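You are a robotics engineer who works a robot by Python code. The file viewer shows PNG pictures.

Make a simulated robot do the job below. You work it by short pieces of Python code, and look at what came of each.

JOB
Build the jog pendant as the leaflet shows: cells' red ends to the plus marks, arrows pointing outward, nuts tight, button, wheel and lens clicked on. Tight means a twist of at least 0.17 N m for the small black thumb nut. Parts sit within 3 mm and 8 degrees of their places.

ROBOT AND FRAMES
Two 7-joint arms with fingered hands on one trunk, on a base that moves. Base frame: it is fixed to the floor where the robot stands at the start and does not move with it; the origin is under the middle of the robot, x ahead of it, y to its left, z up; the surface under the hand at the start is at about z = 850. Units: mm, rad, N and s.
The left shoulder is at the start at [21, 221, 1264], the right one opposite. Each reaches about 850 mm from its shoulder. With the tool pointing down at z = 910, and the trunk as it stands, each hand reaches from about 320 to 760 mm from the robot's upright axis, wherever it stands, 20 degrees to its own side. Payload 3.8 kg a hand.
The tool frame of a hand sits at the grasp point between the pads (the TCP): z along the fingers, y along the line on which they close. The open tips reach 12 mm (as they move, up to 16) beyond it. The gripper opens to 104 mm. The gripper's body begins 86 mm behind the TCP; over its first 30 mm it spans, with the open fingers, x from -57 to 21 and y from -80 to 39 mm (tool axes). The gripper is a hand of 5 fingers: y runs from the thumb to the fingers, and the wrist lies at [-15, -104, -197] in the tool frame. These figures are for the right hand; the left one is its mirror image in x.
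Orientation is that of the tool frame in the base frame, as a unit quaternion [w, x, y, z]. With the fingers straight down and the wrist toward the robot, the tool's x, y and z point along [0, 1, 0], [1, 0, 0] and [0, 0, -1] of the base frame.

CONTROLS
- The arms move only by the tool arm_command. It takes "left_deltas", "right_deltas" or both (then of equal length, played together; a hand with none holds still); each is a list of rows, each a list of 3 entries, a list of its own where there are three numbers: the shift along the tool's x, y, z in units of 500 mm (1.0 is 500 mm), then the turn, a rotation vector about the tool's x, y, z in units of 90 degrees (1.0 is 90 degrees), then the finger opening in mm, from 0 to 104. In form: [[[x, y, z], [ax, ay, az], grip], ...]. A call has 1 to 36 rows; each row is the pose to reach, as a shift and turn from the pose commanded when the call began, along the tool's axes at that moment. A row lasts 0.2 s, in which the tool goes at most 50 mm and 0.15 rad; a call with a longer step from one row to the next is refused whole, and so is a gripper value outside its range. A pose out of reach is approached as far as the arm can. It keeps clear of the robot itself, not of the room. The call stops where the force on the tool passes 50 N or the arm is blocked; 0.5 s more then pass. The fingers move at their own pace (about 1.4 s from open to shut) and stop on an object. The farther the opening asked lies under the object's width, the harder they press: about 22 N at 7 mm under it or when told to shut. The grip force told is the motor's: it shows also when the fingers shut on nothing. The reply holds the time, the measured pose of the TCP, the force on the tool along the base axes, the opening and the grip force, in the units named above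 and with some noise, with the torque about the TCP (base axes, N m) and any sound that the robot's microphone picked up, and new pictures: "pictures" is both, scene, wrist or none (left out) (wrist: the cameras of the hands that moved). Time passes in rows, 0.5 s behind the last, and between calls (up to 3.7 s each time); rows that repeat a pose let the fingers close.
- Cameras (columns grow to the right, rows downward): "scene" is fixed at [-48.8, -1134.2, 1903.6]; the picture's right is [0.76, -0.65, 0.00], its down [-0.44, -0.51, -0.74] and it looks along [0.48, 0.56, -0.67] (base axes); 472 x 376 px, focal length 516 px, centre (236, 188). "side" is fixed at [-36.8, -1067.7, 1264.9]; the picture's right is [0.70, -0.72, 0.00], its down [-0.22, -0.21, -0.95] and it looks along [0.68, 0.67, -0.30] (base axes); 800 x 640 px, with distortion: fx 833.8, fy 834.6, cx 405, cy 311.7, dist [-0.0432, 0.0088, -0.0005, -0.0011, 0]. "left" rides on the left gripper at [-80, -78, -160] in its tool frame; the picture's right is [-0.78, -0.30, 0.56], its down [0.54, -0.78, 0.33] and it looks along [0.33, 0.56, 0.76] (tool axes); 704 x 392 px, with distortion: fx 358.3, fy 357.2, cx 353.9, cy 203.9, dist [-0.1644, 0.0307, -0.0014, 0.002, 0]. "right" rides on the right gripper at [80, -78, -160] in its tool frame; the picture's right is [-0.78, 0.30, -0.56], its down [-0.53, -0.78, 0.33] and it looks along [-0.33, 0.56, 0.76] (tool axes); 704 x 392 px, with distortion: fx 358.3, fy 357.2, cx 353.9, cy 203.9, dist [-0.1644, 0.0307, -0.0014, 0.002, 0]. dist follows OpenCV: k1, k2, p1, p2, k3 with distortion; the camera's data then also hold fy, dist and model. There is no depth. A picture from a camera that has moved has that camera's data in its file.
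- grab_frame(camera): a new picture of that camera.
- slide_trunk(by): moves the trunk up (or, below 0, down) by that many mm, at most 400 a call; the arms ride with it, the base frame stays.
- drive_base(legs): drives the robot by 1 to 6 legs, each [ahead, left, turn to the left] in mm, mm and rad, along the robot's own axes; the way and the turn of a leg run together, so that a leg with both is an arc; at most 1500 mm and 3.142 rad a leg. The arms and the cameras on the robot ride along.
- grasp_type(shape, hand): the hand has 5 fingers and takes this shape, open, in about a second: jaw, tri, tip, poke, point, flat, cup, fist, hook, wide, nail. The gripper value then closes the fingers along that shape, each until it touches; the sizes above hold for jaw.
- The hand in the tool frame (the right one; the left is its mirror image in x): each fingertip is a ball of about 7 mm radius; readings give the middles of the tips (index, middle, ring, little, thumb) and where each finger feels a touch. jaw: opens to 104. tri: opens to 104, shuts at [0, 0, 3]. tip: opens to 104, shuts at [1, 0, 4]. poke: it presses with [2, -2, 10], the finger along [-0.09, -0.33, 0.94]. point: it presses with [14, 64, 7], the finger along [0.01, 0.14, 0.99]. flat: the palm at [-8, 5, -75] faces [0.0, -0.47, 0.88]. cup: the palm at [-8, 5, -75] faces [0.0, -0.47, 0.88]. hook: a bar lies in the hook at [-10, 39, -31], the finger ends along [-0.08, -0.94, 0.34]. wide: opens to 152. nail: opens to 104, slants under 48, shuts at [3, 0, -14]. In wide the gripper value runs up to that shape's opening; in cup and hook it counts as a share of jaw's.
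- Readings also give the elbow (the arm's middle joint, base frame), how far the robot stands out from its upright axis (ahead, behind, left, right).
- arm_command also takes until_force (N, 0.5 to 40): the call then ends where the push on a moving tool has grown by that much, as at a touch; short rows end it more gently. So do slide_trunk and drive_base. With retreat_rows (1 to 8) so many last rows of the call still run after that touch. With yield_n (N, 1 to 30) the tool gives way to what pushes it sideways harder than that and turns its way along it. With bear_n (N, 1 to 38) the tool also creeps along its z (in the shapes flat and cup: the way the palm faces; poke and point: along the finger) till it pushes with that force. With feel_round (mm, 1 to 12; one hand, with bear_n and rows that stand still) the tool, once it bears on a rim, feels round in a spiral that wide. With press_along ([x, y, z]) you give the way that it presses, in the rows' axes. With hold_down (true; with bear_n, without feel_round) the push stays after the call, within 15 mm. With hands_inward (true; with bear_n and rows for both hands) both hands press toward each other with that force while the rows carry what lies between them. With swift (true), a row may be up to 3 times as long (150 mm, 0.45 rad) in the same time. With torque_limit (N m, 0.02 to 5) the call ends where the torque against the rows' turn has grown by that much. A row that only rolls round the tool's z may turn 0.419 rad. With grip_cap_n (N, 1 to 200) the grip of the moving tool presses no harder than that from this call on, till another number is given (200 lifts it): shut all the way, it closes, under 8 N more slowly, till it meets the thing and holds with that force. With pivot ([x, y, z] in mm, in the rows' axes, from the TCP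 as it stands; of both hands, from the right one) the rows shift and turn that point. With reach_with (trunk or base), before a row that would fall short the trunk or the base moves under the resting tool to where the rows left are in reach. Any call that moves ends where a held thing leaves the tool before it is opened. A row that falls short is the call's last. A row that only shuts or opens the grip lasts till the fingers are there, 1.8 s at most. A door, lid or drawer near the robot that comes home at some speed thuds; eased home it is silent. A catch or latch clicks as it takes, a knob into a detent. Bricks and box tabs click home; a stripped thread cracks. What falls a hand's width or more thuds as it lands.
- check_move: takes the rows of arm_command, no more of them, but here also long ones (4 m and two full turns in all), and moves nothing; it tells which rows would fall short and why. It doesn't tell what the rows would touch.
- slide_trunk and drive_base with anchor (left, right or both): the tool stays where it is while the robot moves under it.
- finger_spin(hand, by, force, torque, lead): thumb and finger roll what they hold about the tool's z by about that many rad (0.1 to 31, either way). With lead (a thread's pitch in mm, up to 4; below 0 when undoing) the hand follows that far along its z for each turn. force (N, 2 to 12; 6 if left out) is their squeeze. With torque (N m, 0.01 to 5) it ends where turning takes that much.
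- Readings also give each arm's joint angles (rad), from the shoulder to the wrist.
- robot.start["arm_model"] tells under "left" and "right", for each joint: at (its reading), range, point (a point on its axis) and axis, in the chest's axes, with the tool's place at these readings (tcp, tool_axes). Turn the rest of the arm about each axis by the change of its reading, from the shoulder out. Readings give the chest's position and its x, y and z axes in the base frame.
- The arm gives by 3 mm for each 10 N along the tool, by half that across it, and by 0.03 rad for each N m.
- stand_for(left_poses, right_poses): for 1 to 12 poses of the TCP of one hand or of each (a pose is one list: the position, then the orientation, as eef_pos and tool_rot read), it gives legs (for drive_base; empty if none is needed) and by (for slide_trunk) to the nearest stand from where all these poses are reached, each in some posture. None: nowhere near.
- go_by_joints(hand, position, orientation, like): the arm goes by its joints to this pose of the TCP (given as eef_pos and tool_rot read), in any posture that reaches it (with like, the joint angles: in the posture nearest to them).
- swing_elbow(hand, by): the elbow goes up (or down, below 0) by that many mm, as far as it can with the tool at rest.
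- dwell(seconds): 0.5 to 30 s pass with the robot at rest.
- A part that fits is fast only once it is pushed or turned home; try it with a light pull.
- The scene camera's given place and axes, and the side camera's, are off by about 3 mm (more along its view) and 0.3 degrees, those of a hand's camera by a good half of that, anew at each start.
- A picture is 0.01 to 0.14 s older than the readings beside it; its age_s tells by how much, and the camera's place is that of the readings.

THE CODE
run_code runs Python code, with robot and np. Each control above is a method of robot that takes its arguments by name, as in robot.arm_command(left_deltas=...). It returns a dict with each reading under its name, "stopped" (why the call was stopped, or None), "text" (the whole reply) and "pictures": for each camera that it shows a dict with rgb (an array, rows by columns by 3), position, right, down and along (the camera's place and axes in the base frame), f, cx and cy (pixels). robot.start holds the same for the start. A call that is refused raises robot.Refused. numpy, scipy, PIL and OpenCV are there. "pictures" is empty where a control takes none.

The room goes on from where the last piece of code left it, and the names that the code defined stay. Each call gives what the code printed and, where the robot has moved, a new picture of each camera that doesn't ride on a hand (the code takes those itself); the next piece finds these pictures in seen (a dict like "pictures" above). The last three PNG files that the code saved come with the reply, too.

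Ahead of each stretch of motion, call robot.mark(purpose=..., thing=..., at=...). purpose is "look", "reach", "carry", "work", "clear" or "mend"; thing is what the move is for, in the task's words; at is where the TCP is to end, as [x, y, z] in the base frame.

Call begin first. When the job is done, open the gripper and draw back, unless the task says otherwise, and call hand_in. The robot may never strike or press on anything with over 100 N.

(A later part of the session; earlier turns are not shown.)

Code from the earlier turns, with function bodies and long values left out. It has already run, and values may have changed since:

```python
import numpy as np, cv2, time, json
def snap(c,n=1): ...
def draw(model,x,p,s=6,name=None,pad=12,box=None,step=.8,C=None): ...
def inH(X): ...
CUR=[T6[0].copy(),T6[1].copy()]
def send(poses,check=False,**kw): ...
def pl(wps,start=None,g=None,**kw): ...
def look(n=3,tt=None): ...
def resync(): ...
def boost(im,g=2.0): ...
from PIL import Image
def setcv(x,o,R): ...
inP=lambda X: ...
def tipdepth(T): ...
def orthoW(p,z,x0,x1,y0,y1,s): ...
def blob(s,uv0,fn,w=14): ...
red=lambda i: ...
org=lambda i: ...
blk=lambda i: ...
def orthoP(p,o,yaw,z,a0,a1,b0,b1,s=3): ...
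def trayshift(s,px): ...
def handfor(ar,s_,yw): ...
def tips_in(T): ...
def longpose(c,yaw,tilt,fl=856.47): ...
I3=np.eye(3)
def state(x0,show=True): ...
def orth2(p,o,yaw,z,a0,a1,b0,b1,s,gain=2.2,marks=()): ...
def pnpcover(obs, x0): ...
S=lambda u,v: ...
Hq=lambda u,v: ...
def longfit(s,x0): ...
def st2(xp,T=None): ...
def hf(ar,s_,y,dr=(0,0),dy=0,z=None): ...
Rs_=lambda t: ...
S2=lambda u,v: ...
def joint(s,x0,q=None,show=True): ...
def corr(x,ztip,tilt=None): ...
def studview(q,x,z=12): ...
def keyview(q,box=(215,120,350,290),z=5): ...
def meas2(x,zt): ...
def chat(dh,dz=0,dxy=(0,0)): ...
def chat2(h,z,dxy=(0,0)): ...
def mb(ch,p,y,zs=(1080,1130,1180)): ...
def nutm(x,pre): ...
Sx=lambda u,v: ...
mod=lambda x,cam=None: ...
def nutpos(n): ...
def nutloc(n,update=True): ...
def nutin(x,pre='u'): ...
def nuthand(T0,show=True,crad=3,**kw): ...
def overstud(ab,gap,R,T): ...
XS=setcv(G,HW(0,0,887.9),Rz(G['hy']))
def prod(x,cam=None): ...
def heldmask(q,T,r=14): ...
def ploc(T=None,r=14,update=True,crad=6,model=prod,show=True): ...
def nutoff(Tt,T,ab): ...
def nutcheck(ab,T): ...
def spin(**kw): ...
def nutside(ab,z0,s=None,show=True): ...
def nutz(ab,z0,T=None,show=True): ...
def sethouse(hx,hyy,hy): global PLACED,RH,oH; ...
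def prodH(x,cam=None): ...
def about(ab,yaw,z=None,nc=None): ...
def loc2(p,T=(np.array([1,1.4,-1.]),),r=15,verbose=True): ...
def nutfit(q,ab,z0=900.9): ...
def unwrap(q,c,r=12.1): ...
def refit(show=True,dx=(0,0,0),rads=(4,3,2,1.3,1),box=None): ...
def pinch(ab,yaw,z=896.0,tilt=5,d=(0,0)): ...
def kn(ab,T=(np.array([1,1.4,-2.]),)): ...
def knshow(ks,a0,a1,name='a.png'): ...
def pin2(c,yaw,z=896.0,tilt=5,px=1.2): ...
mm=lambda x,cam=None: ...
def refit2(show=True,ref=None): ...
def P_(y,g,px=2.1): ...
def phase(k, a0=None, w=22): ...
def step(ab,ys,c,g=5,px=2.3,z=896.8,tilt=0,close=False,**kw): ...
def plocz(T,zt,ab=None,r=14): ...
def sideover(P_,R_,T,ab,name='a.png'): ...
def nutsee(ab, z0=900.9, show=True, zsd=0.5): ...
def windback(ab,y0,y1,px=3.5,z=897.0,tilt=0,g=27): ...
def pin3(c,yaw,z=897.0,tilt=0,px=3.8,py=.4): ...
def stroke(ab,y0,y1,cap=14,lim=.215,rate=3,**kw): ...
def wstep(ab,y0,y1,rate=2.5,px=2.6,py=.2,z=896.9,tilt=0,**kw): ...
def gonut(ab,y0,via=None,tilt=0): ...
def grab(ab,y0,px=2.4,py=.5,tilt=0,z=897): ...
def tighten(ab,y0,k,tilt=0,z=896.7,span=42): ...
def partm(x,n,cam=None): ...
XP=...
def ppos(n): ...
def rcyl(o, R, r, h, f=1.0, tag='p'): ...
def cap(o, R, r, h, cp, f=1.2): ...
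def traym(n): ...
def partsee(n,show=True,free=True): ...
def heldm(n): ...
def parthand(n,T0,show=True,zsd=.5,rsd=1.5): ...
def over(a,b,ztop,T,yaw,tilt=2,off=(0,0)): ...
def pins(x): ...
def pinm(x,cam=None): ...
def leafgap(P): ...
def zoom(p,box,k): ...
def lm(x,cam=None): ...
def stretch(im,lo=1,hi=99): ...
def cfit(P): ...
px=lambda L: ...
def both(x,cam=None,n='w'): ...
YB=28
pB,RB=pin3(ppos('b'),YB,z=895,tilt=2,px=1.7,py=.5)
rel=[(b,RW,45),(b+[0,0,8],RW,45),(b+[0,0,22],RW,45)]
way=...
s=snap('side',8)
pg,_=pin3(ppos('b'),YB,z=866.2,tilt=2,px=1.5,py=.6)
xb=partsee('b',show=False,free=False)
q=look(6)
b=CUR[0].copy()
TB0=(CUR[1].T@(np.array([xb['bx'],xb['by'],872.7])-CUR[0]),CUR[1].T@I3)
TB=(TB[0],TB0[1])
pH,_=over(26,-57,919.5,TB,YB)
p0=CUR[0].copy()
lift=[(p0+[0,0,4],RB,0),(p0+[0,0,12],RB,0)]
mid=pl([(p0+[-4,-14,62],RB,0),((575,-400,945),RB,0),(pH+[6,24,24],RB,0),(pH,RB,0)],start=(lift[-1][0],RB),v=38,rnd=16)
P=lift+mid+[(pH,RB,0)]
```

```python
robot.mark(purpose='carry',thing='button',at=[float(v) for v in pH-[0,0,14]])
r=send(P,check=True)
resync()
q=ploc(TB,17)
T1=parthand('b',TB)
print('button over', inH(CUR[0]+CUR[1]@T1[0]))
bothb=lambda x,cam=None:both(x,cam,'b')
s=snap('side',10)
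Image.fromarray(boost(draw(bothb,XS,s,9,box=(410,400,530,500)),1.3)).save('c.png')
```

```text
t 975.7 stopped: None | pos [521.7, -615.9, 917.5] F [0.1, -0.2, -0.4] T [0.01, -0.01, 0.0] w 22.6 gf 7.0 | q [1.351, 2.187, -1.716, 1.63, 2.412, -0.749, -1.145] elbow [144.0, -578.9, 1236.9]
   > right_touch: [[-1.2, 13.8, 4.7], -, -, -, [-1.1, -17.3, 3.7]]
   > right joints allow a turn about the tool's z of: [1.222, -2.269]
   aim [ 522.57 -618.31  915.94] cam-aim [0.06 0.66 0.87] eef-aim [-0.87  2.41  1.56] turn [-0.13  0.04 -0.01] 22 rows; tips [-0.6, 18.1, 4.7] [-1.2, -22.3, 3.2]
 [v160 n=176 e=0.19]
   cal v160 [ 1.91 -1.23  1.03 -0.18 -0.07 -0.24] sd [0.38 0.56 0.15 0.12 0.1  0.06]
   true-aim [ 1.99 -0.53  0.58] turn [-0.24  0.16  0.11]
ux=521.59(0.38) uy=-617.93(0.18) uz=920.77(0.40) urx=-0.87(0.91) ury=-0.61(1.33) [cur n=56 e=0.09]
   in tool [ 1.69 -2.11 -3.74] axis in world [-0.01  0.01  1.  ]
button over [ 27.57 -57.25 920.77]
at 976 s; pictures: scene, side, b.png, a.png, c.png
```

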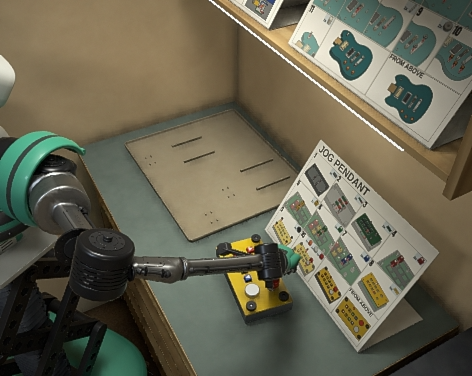

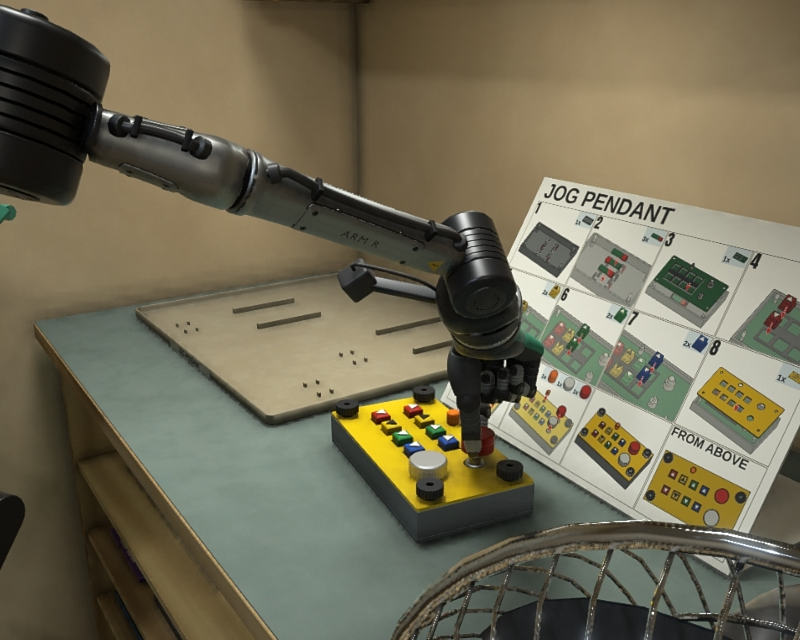

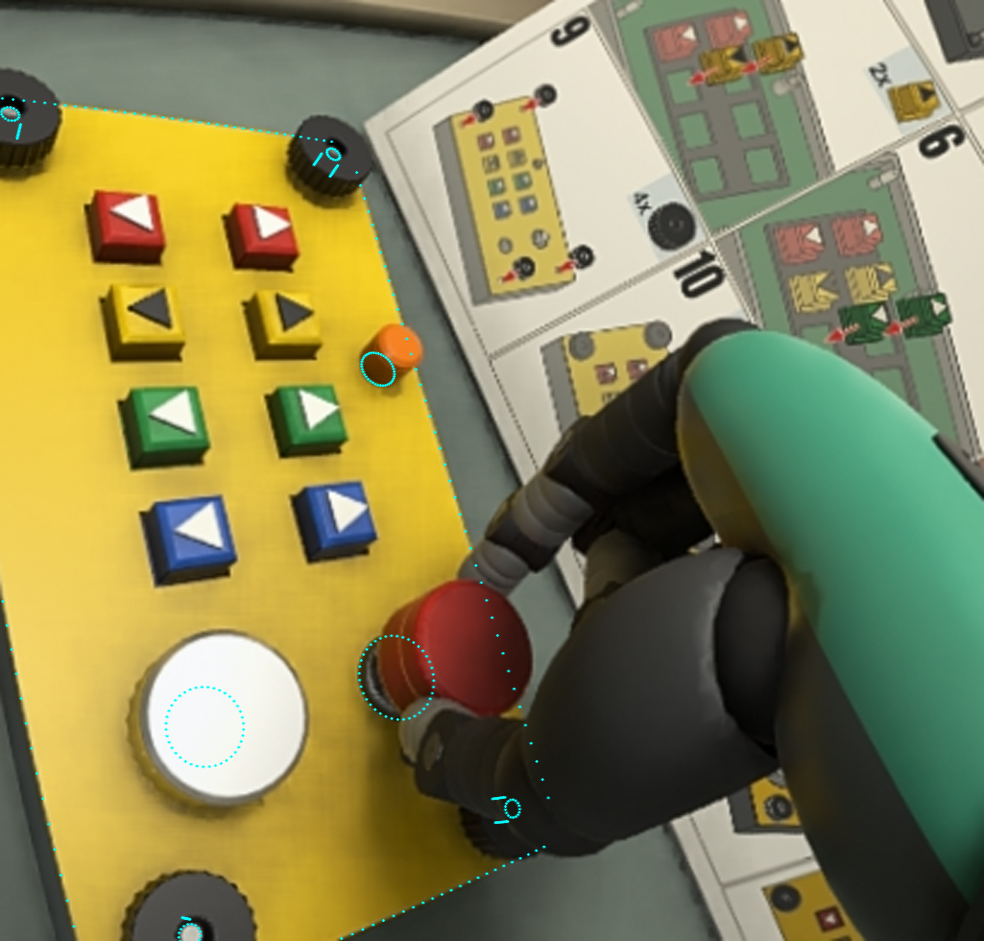

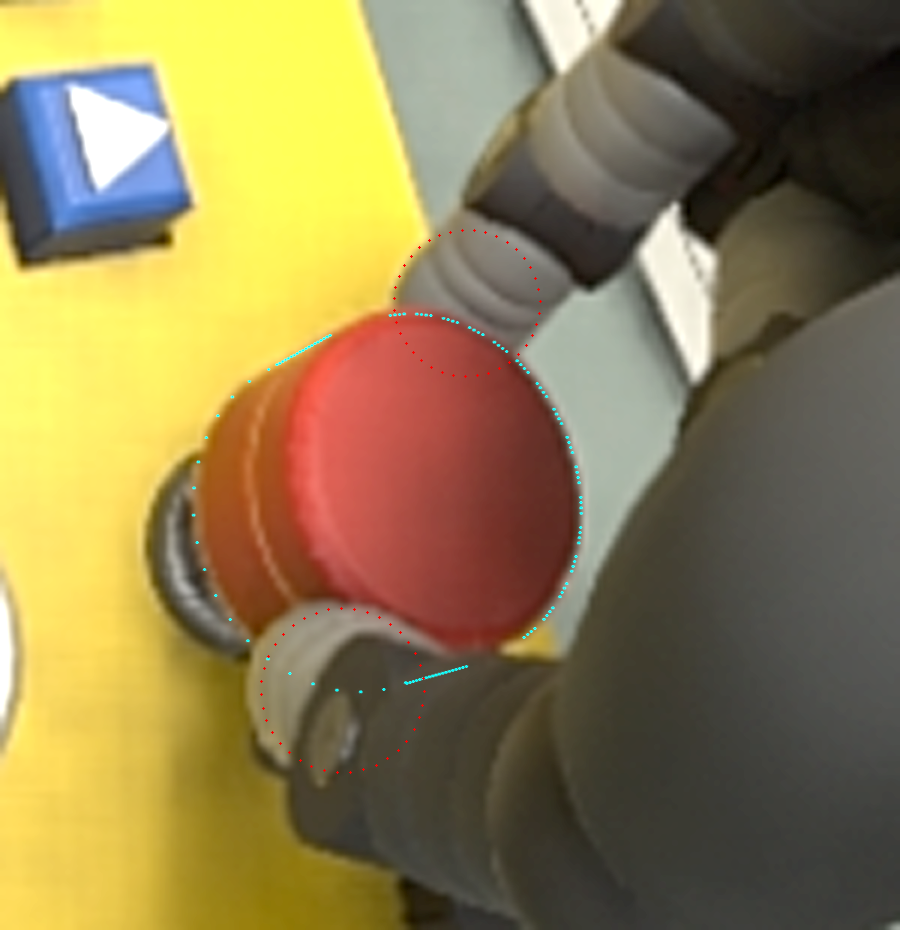

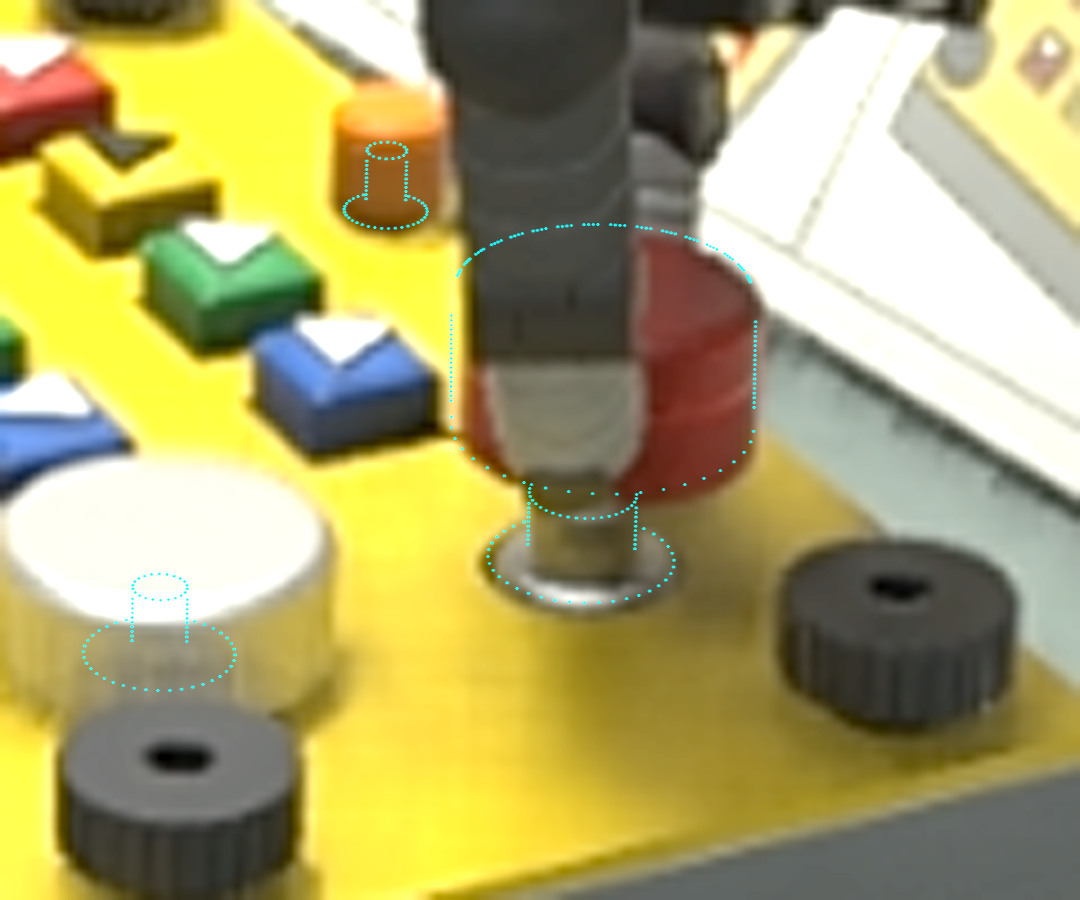

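```python
TB=(T1[0],TB0[1])
p1,_=over(25.7,-56.9,915.2,TB,YB)
r=send([(CUR[0]*.4+p1*.6,RB,0),(p1,RB,0),(p1,RB,0)],until_force=3)
q=ploc(TB,17,show=False)
T1=parthand('b',TB,show=False)
print('button over', inH(CUR[0]+CUR[1]@T1[0]))
s=snap('side',10)
Image.fromarray(boost(draw(bothb,XS,s,9,box=(410,400,530,500)),1.3)).save('c.png')
```

```text
t 976.4 stopped: None | pos [519.4, -615.8, 912.2] F [-1.4, -0.4, -0.3] T [-0.03, -0.01, 0.0] w 22.6 gf 7.2 | q [1.358, 2.185, -1.733, 1.634, 2.412, -0.737, -1.154] elbow [142.6, -576.6, 1236.5]
   > right_touch: [[-0.6, 14.8, 4.9], -, -, -, [0.6, -18.1, 3.0]]
   > right joints allow a turn about the tool's z of: [1.222, -2.269]
   aim [ 522.75 -617.37  911.53] cam-aim [-1.03  0.74  0.37] eef-aim [-3.35  1.57  0.67] turn [-0.08  0.08 -0.02] 3 rows; tips [-0.6, 18.1, 4.7] [-1.2, -22.3, 3.2]
 [v161 n=166 e=0.18]
   cal v161 [ 0.3   0.67  0.48 -0.02 -0.05 -0.1 ] sd [0.36 0.58 0.15 0.12 0.1  0.07]
   true-aim [ 0.1  -0.75 -0.5 ] turn [-0.06  0.06  0.08]
ux=520.03(0.37) uy=-617.70(0.18) uz=914.70(0.40) urx=-0.16(0.94) ury=-0.43(1.31) [cur n=56 e=0.12]
   in tool [ 1.69 -2.16 -3.74] axis in world [-0.01  0.    1.  ]
button over [ 26.04 -57.6  914.7 ]
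at 976 s; pictures: scene, side, c.png
```

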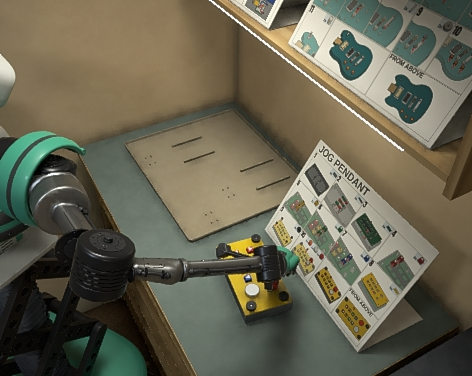

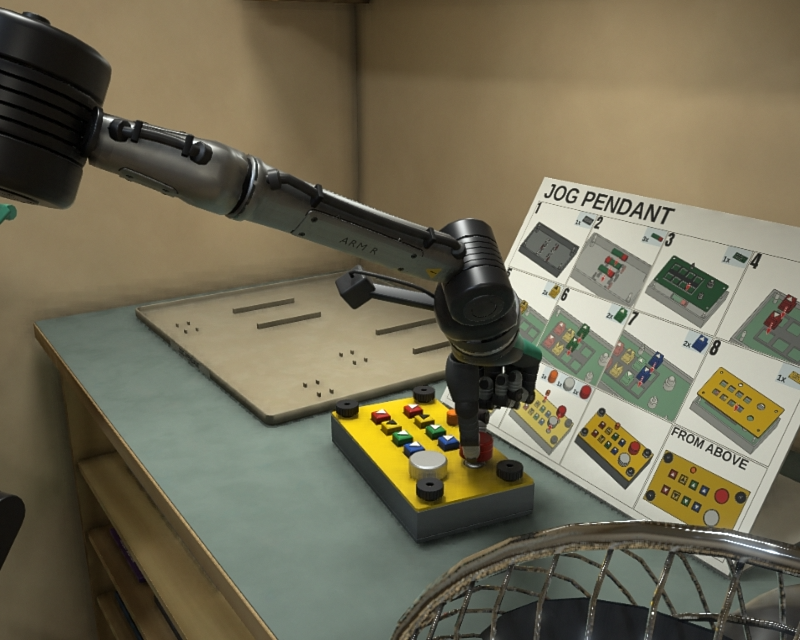

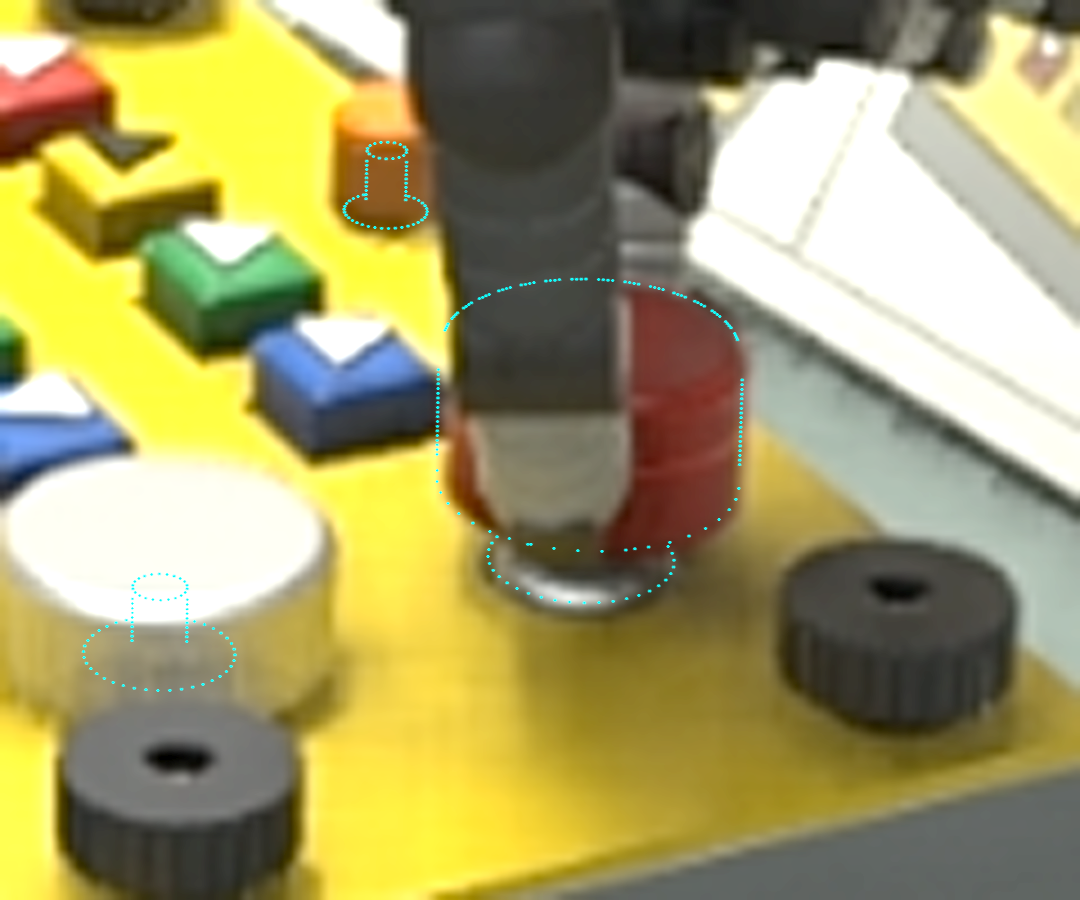

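```python
TB=(T1[0],TB0[1])
p2,_=over(25.6,-56.8,904.7,TB,YB)
zs=np.arange(909.8,900.9,-1.25)
r=send([(np.r_[p2[:2],z],RB,0) for z in zs],until_force=4)
q=ploc(TB,17,show=False)
T1=parthand('b',TB,zsd=1.,rsd=3)
print('button over', inH(CUR[0]+CUR[1]@T1[0]))
s=snap('side',10)
Image.fromarray(boost(draw(bothb,XS,s,9,box=(410,400,530,500)),1.3)).save('c.png')
```

```text
t 978.8 stopped: stopped in row 8 (right hand): the force on the tool changed by as much as was asked; the commanded pose now lies on the row's line, as far along as the tool got | pos [520.7, -615.8, 905.2] F [0.4, -0.8, 1.8] T [0.05, -0.08, -0.01] w 23.5 gf 6.8 | q [1.372, 2.178, -1.759, 1.63, 2.416, -0.721, -1.168] elbow [145.1, -582.3, 1233.8]
   > right_touch: [[-0.9, 14.3, 5.4], -, -, -, [-0.4, -17.4, 3.5]]
   > right joints allow a turn about the tool's z of: [1.222, -2.269]
   > heard: snap
   > stopped in row 8 (right hand): the force on the tool changed by as much as was asked; the commanded pose now lies on the row's line, as far along as the tool got
   aim [ 522.73 -617.22  901.05] cam-aim [-2.17  1.17  2.81] eef-aim [-2.03  1.42  4.15] turn [-0.06 -0.01 -0.01] 8 rows; tips [-0.6, 18.1, 4.7] [-1.2, -22.3, 3.2]
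 [v162 n=152 e=0.16]
   cal v162 [ 0.63 -0.15  1.85 -0.09  0.12 -0.23] sd [0.35 0.6  0.15 0.13 0.09 0.07]
   true-aim [ 1.85 -0.84 -0.73] turn [-0.26 -0.04  0.07]
ux=520.11(0.40) uy=-616.77(0.22) uz=907.14(0.61) urx=-0.08(1.13) ury=-0.64(2.12) [cur n=54 e=0.13]
   in tool [ 1.1  -1.98 -3.41] axis in world [-0.01  0.    1.  ]
button over [ 25.77 -56.71 907.14]
at 979 s; pictures: scene, side, a.png, c.png
```

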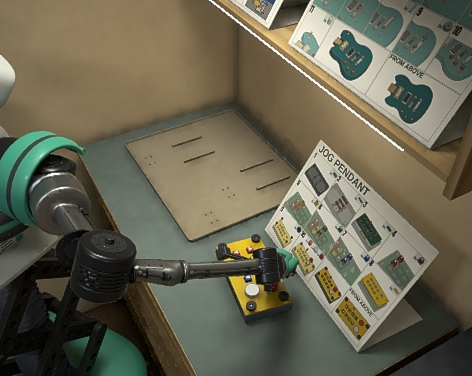

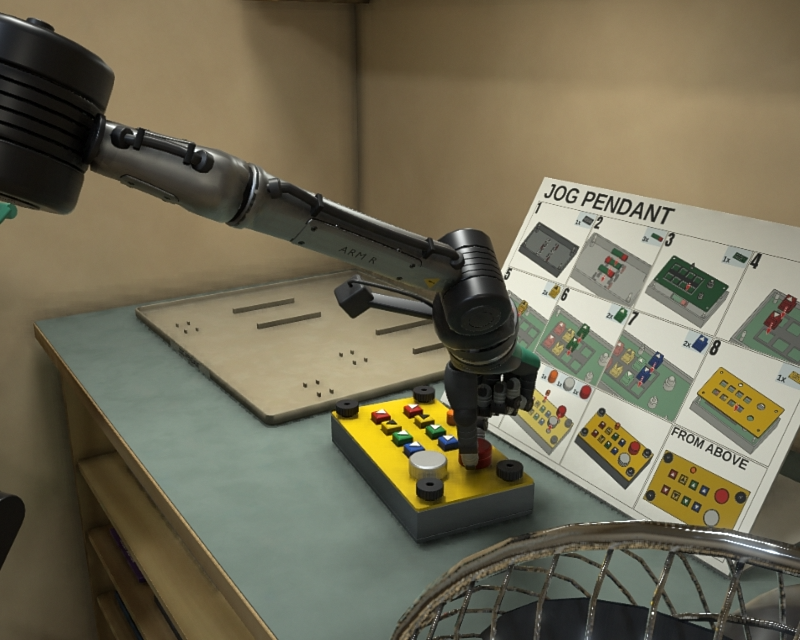

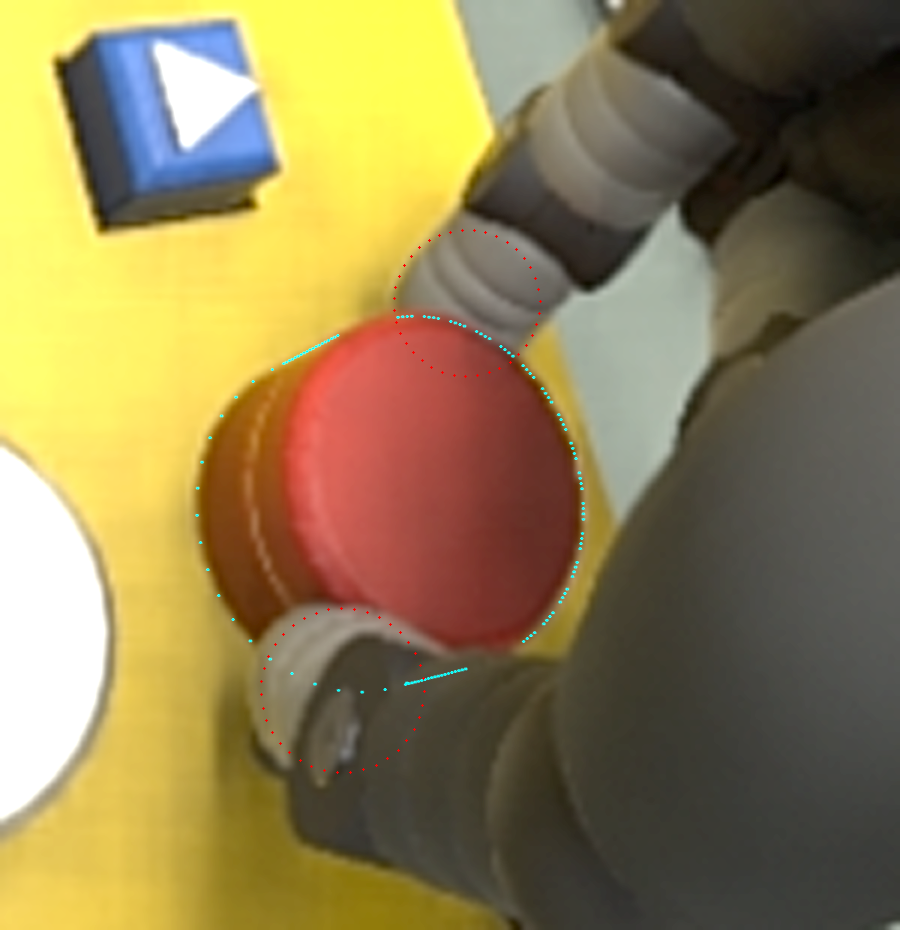

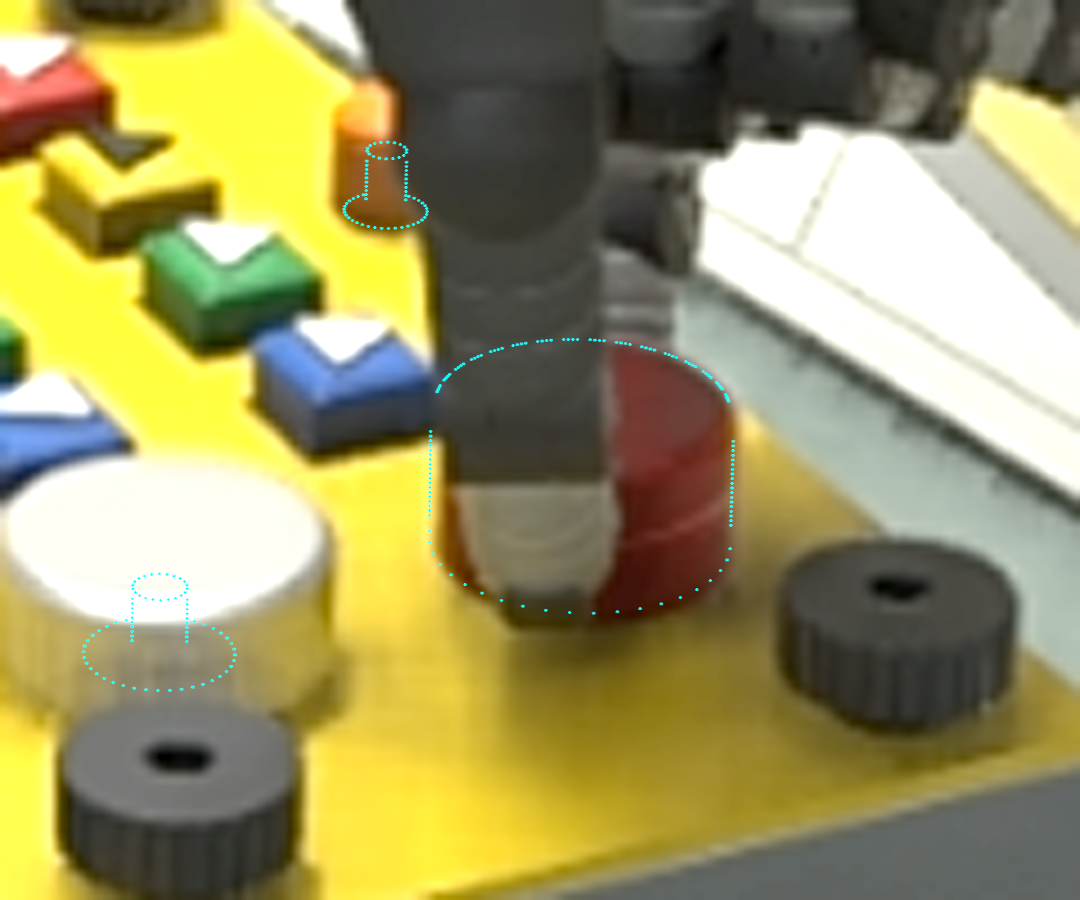

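```python
robot.mark(purpose='work',thing='button',at=[float(v) for v in CUR[0]-[0,0,1.5]])
b=CUR[0].copy()
r=send([(b-[0,0,d],RB,0) for d in (.8,1.6,2.4,2.4,2.4)],until_force=9)
q=ploc(TB,17,show=False)
T1=parthand('b',TB,zsd=1.,rsd=2)
print('button over', inH(CUR[0]+CUR[1]@T1[0]))
s=snap('side',10)
Image.fromarray(boost(draw(bothb,XS,s,9,box=(410,400,530,500)),1.3)).save('c.png')
```

```text
t 980.0 stopped: None | pos [520.8, -615.7, 904.8] F [0.6, -1.3, 4.3] T [0.03, -0.05, 0.01] w 23.6 gf 7.0 | q [1.374, 2.176, -1.763, 1.628, 2.417, -0.721, -1.169] elbow [146.1, -579.8, 1228.3]
   > right_mean force: [0.53, -0.69, 4.42]
   > right_touch: [[-1.3, 13.6, 4.8], -, -, -, [-0.1, -18.0, 2.5]]
   > right joints allow a turn about the tool's z of: [1.222, -2.269]
   aim [ 522.48 -616.76  901.4 ] cam-aim [-1.81  0.82  2.04] eef-aim [-1.68  1.06  3.4 ] turn [-0.07 -0.04 -0.  ] 5 rows; tips [-0.6, 18.1, 4.7] [-1.2, -22.3, 3.2]
 [v163 n=148 e=0.16]
   cal v163 [ 0.54 -0.81 -1.31 -0.03  0.13 -0.2 ] sd [0.35 0.65 0.16 0.13 0.09 0.08]
   true-aim [ 0.08 -0.01  1.85] turn [-0.21 -0.09  0.08]
ux=520.25(0.39) uy=-616.89(0.21) uz=906.76(0.59) urx=0.07(1.06) ury=-0.57(1.65) [cur n=54 e=0.11]
   in tool [ 0.98 -1.98 -3.58] axis in world [-0.01 -0.    1.  ]
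button over [ 25.94 -56.77 906.76]
at 980 s; pictures: scene, side, a.png, c.png
```

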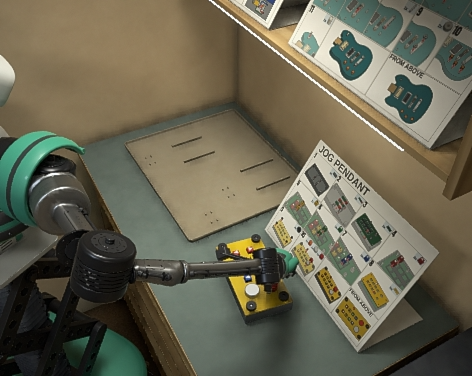

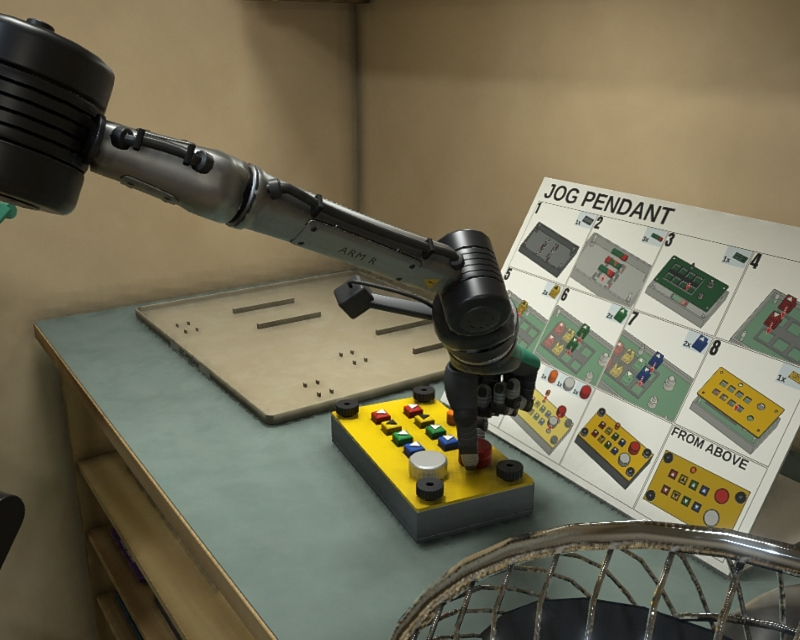

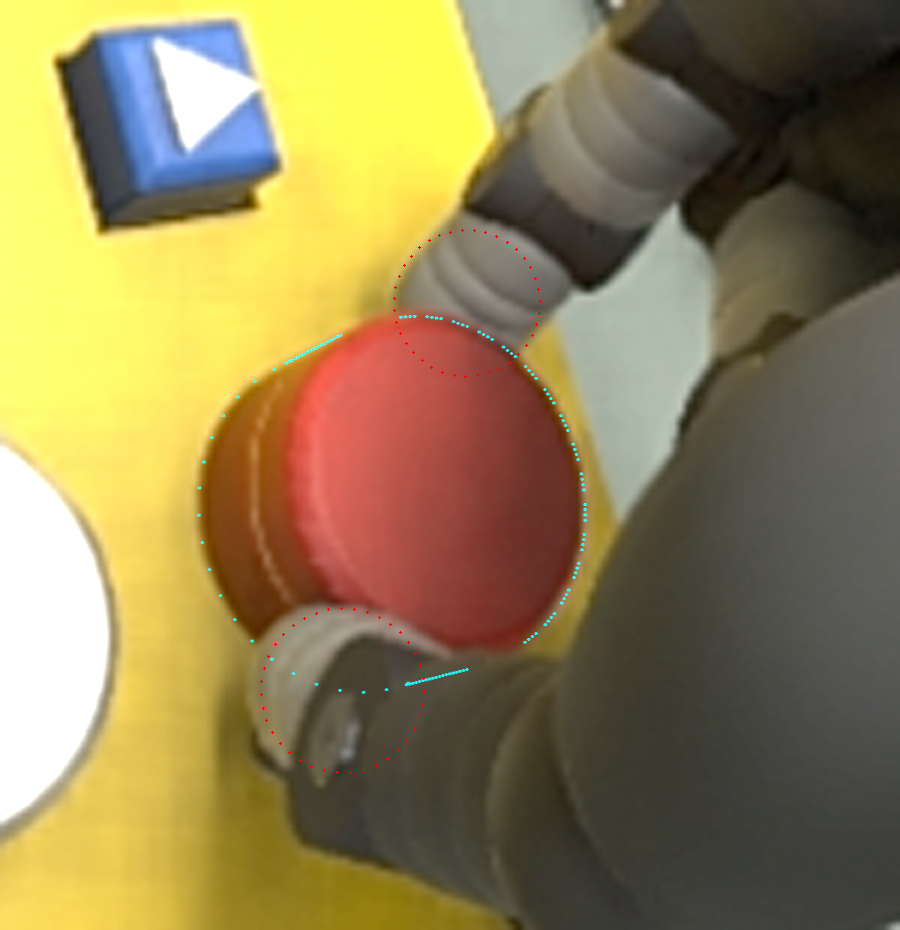

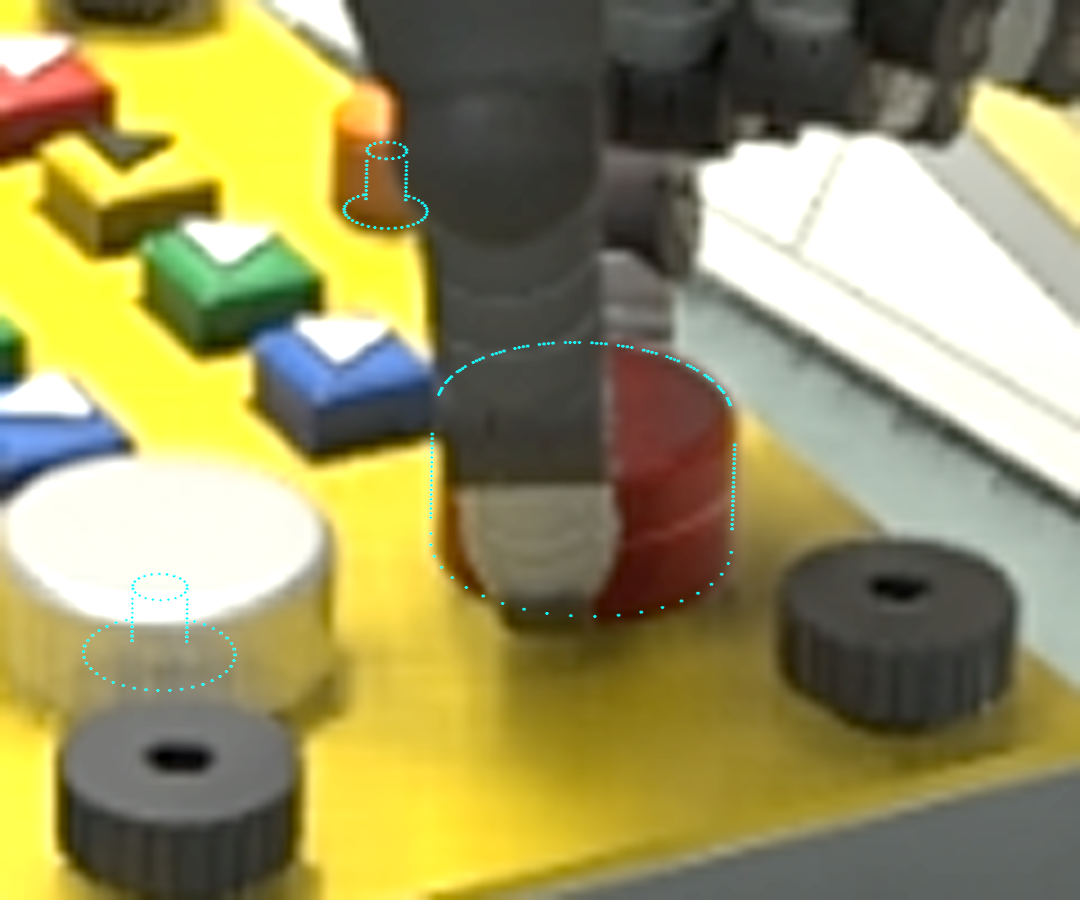

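```python
b=CUR[0].copy()
r=send([(b-[0,0,d],RB,0) for d in (1.,2.,2.6,2.6,2.6)],until_force=6)
q=ploc(TB,17,show=False)
T1=parthand('b',TB,zsd=1.,rsd=2)
print('button over', inH(CUR[0]+CUR[1]@T1[0]))
s=snap('side',10)
Image.fromarray(boost(draw(bothb,XS,s,9,box=(410,400,530,500)),1.3)).save('c.png')
```

```text
t 981.2 stopped: None | pos [519.6, -615.1, 901.8] F [1.0, -0.5, 8.3] T [0.0, 0.01, 0.04] w 23.5 gf 6.9 | q [1.377, 2.176, -1.768, 1.627, 2.417, -0.717, -1.173] elbow [145.7, -579.4, 1232.8]
   > right_mean force: [1.22, -0.3, 8.6]
   > right_touch: [[-1.0, 13.7, 4.9], -, -, -, [0.1, -18.5, 3.2]]
   > right joints allow a turn about the tool's z of: [1.222, -2.269]
   aim [ 522.56 -616.77  900.65] cam-aim [-1.48  0.55  1.84] eef-aim [-2.96  1.67  1.15] turn [-0.1  -0.27  0.  ] 5 rows; tips [-0.6, 18.1, 4.7] [0.4, -22.2, 2.9]
 [v164 n=149 e=0.17]
   cal v164 [-0.13 -0.69 -1.08 -0.01  0.26 -0.26] sd [0.35 0.62 0.15 0.13 0.09 0.07]
   true-aim [0.1  0.06 1.53] turn [-0.29 -0.2   0.09]
ux=520.43(0.45) uy=-616.96(0.22) uz=906.36(0.68) urx=0.23(1.14) ury=-1.00(1.71) [cur n=49 e=0.10]
   in tool [ 0.82 -1.93 -4.24] axis in world [-0.02 -0.    1.  ]
button over [ 26.14 -56.76 906.36]
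at 981 s; pictures: scene, side, a.png, c.png
```

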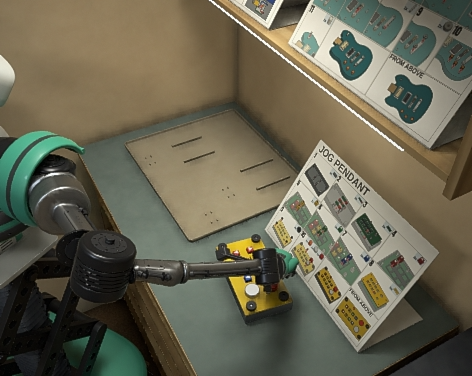

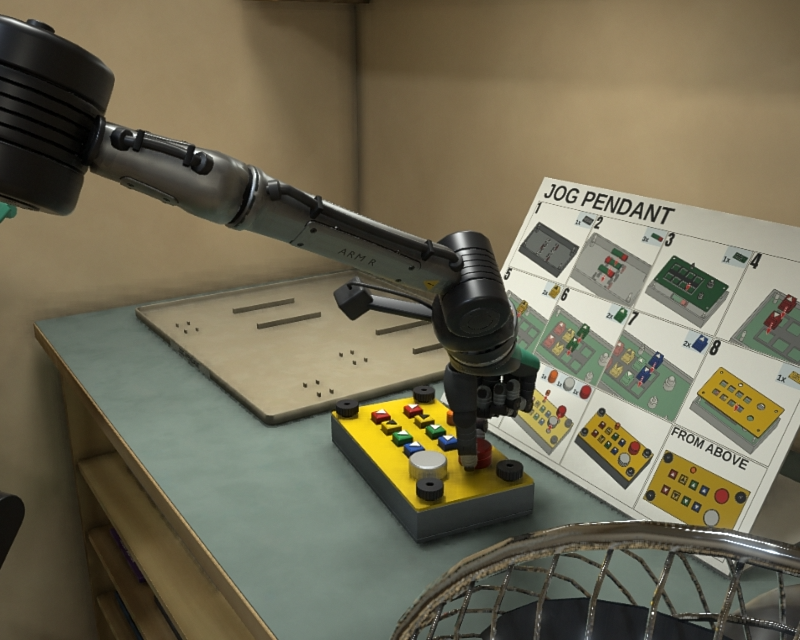

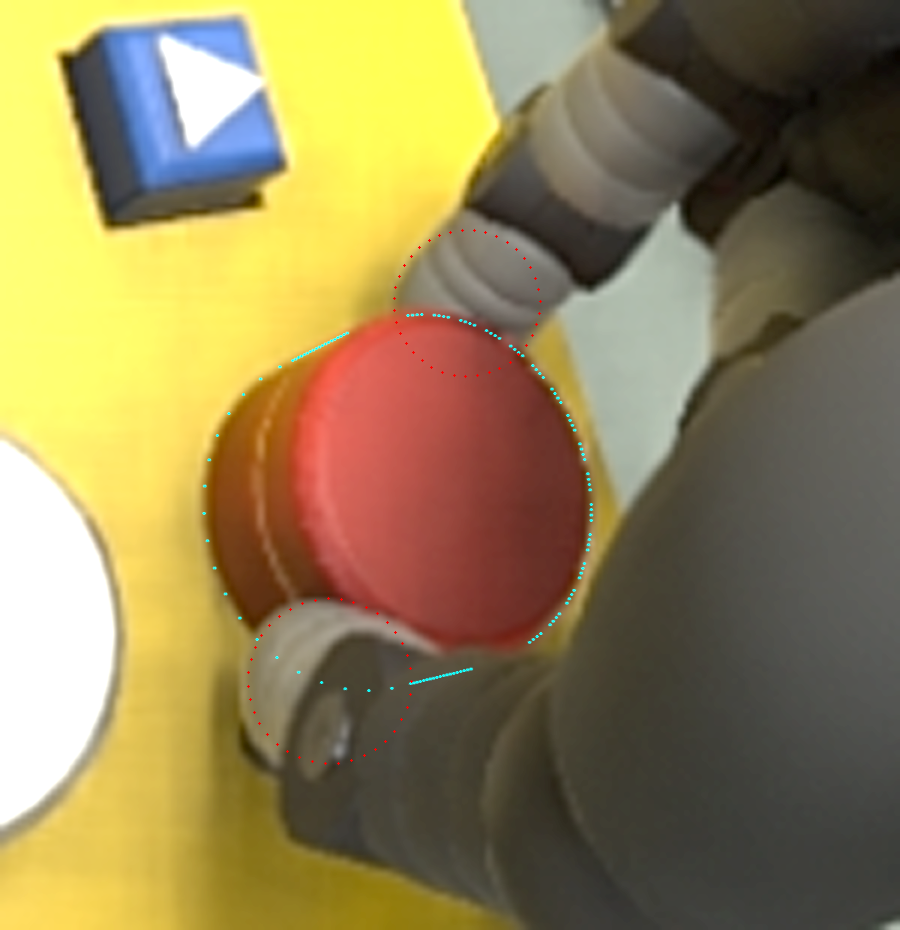

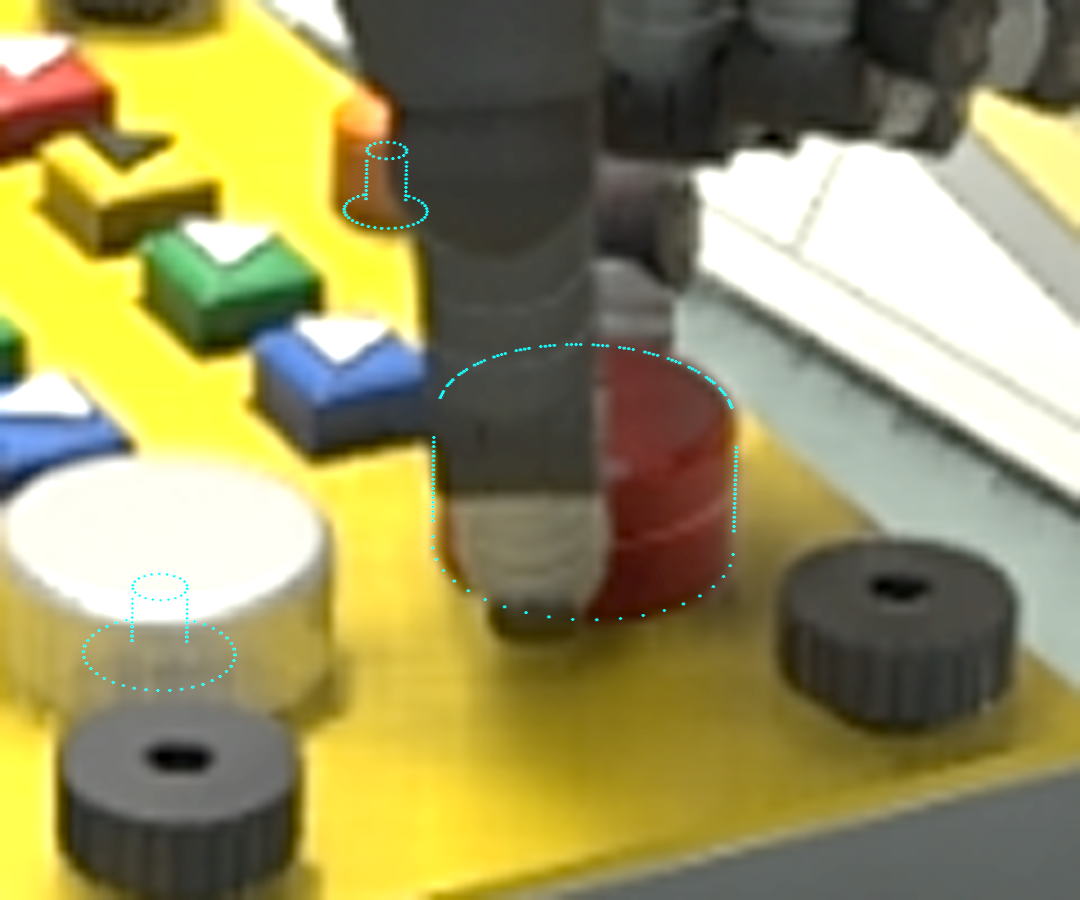

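```python
b=CUR[0].copy()
r=send([(b+[0,0,d],RB,0) for d in (2.,4.,5.6,5.6,5.6)])
q=ploc(TB,17,show=False)
T1=parthand('b',TB,zsd=1.,rsd=2,show=False)
print('button over', inH(CUR[0]+CUR[1]@T1[0]))
s=snap('side',10)
Image.fromarray(boost(draw(bothb,XS,s,9,box=(410,400,530,500)),1.3)).save('c.png')
```

```text
t 982.3 stopped: None | pos [521.2, -615.8, 904.9] F [-0.8, -0.8, 0.6] T [0.03, -0.04, 0.03] w 22.5 gf 5.9 | q [1.372, 2.178, -1.759, 1.632, 2.414, -0.723, -1.164] elbow [145.3, -576.9, 1233.4]
   > right_mean force: [0.15, -0.36, 0.25]
   > right_touch: [[-0.8, 13.7, 6.1], -, -, -, [0.4, -17.7, 2.7]]
   > right joints allow a turn about the tool's z of: [1.222, -2.269]
   aim [ 522.66 -616.71  907.78] cam-aim [-1.81  0.65 -3.13] eef-aim [-1.46  0.91 -2.88] turn [ 0.01  0.03 -0.01] 5 rows; tips [-0.6, 18.1, 4.7] [0.4, -22.2, 2.9]
 [v165 n=151 e=0.16]
   cal v165 [-2.53  1.14  2.64 -0.1  -0.01 -0.24] sd [0.34 0.6  0.15 0.13 0.09 0.07]
   true-aim [-0.39  0.04 -3.82] turn [-0.22  0.07  0.13]
ux=519.65(0.39) uy=-616.64(0.20) uz=907.33(0.55) urx=-0.23(0.99) ury=-0.03(1.63) [cur n=56 e=0.08]
   in tool [ 1.25 -2.18 -3.44] axis in world [-0.  0.  1.]
button over [ 25.29 -56.75 907.33]
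at 982 s; pictures: scene, side, c.png
```

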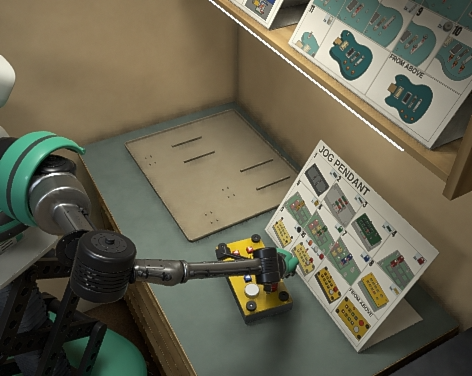

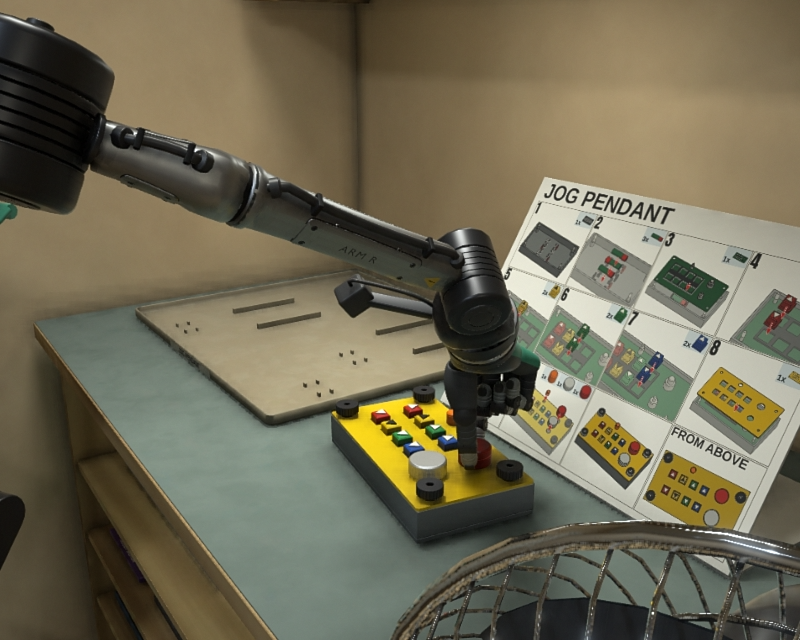

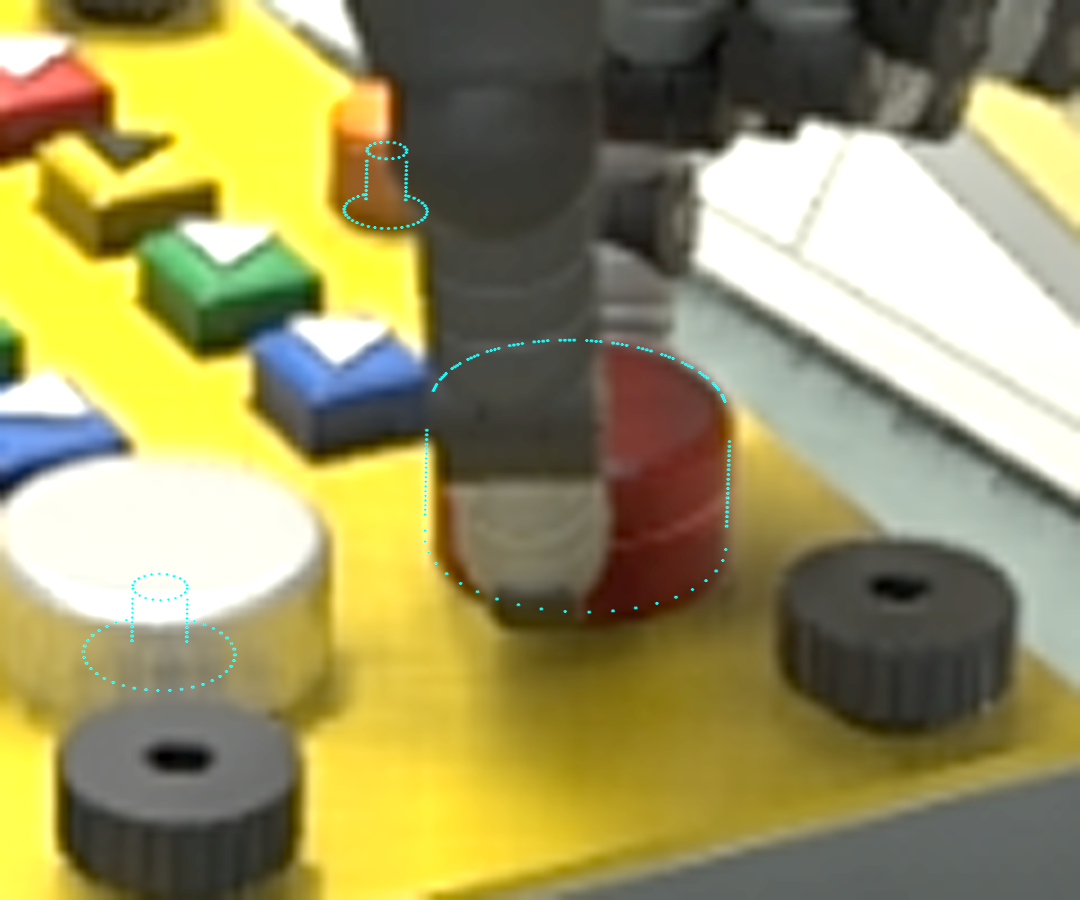

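```python
b=CUR[0].copy()
r=send([(b+[0,0,d],RB,0) for d in (1.,2.,2.,2.)])
q=ploc(TB,17,show=False)
T1=parthand('b',TB,zsd=1.,rsd=2,show=False)
print('button over', inH(CUR[0]+CUR[1]@T1[0]))
s=snap('side',10)
Image.fromarray(boost(draw(bothb,XS,s,9,box=(410,400,530,500)),1.3)).save('c.png')
```

```text
t 983.2 stopped: None | pos [520.6, -615.5, 905.6] F [0.3, -0.2, -2.3] T [0.03, -0.05, -0.02] w 24.0 gf 7.4 | q [1.37, 2.182, -1.754, 1.634, 2.412, -0.726, -1.162] elbow [144.3, -577.6, 1229.5]
   > right_mean force: [0.15, -0.44, -1.62]
   > right_touch: [[-0.4, 13.4, 5.0], -, -, -, [0.5, -18.1, 3.5]]
   > right joints allow a turn about the tool's z of: [1.222, -2.269]
   aim [ 522.27 -616.67  905.96] cam-aim [-1.81  1.49  0.61] eef-aim [-1.67  1.17 -0.36] turn [0.02 0.07 0.01] 4 rows; tips [0.3, 17.2, 3.9] [0.4, -22.2, 2.9]
 [v166 n=154 e=0.16]
   cal v166 [-0.42  0.37  0.53 -0.06 -0.01 -0.15] sd [0.35 0.65 0.16 0.13 0.09 0.08]
   true-aim [-0.14 -0.28 -0.78] turn [-0.13  0.05  0.09]
ux=519.60(0.38) uy=-616.54(0.20) uz=908.24(0.55) urx=-0.59(0.98) ury=0.72(1.57) [cur n=59 e=0.11]
   in tool [ 1.54 -1.93 -3.13] axis in world [0.01 0.01 1.  ]
button over [ 25.21 -56.68 908.24]
at 983 s; pictures: scene, side, c.png
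```

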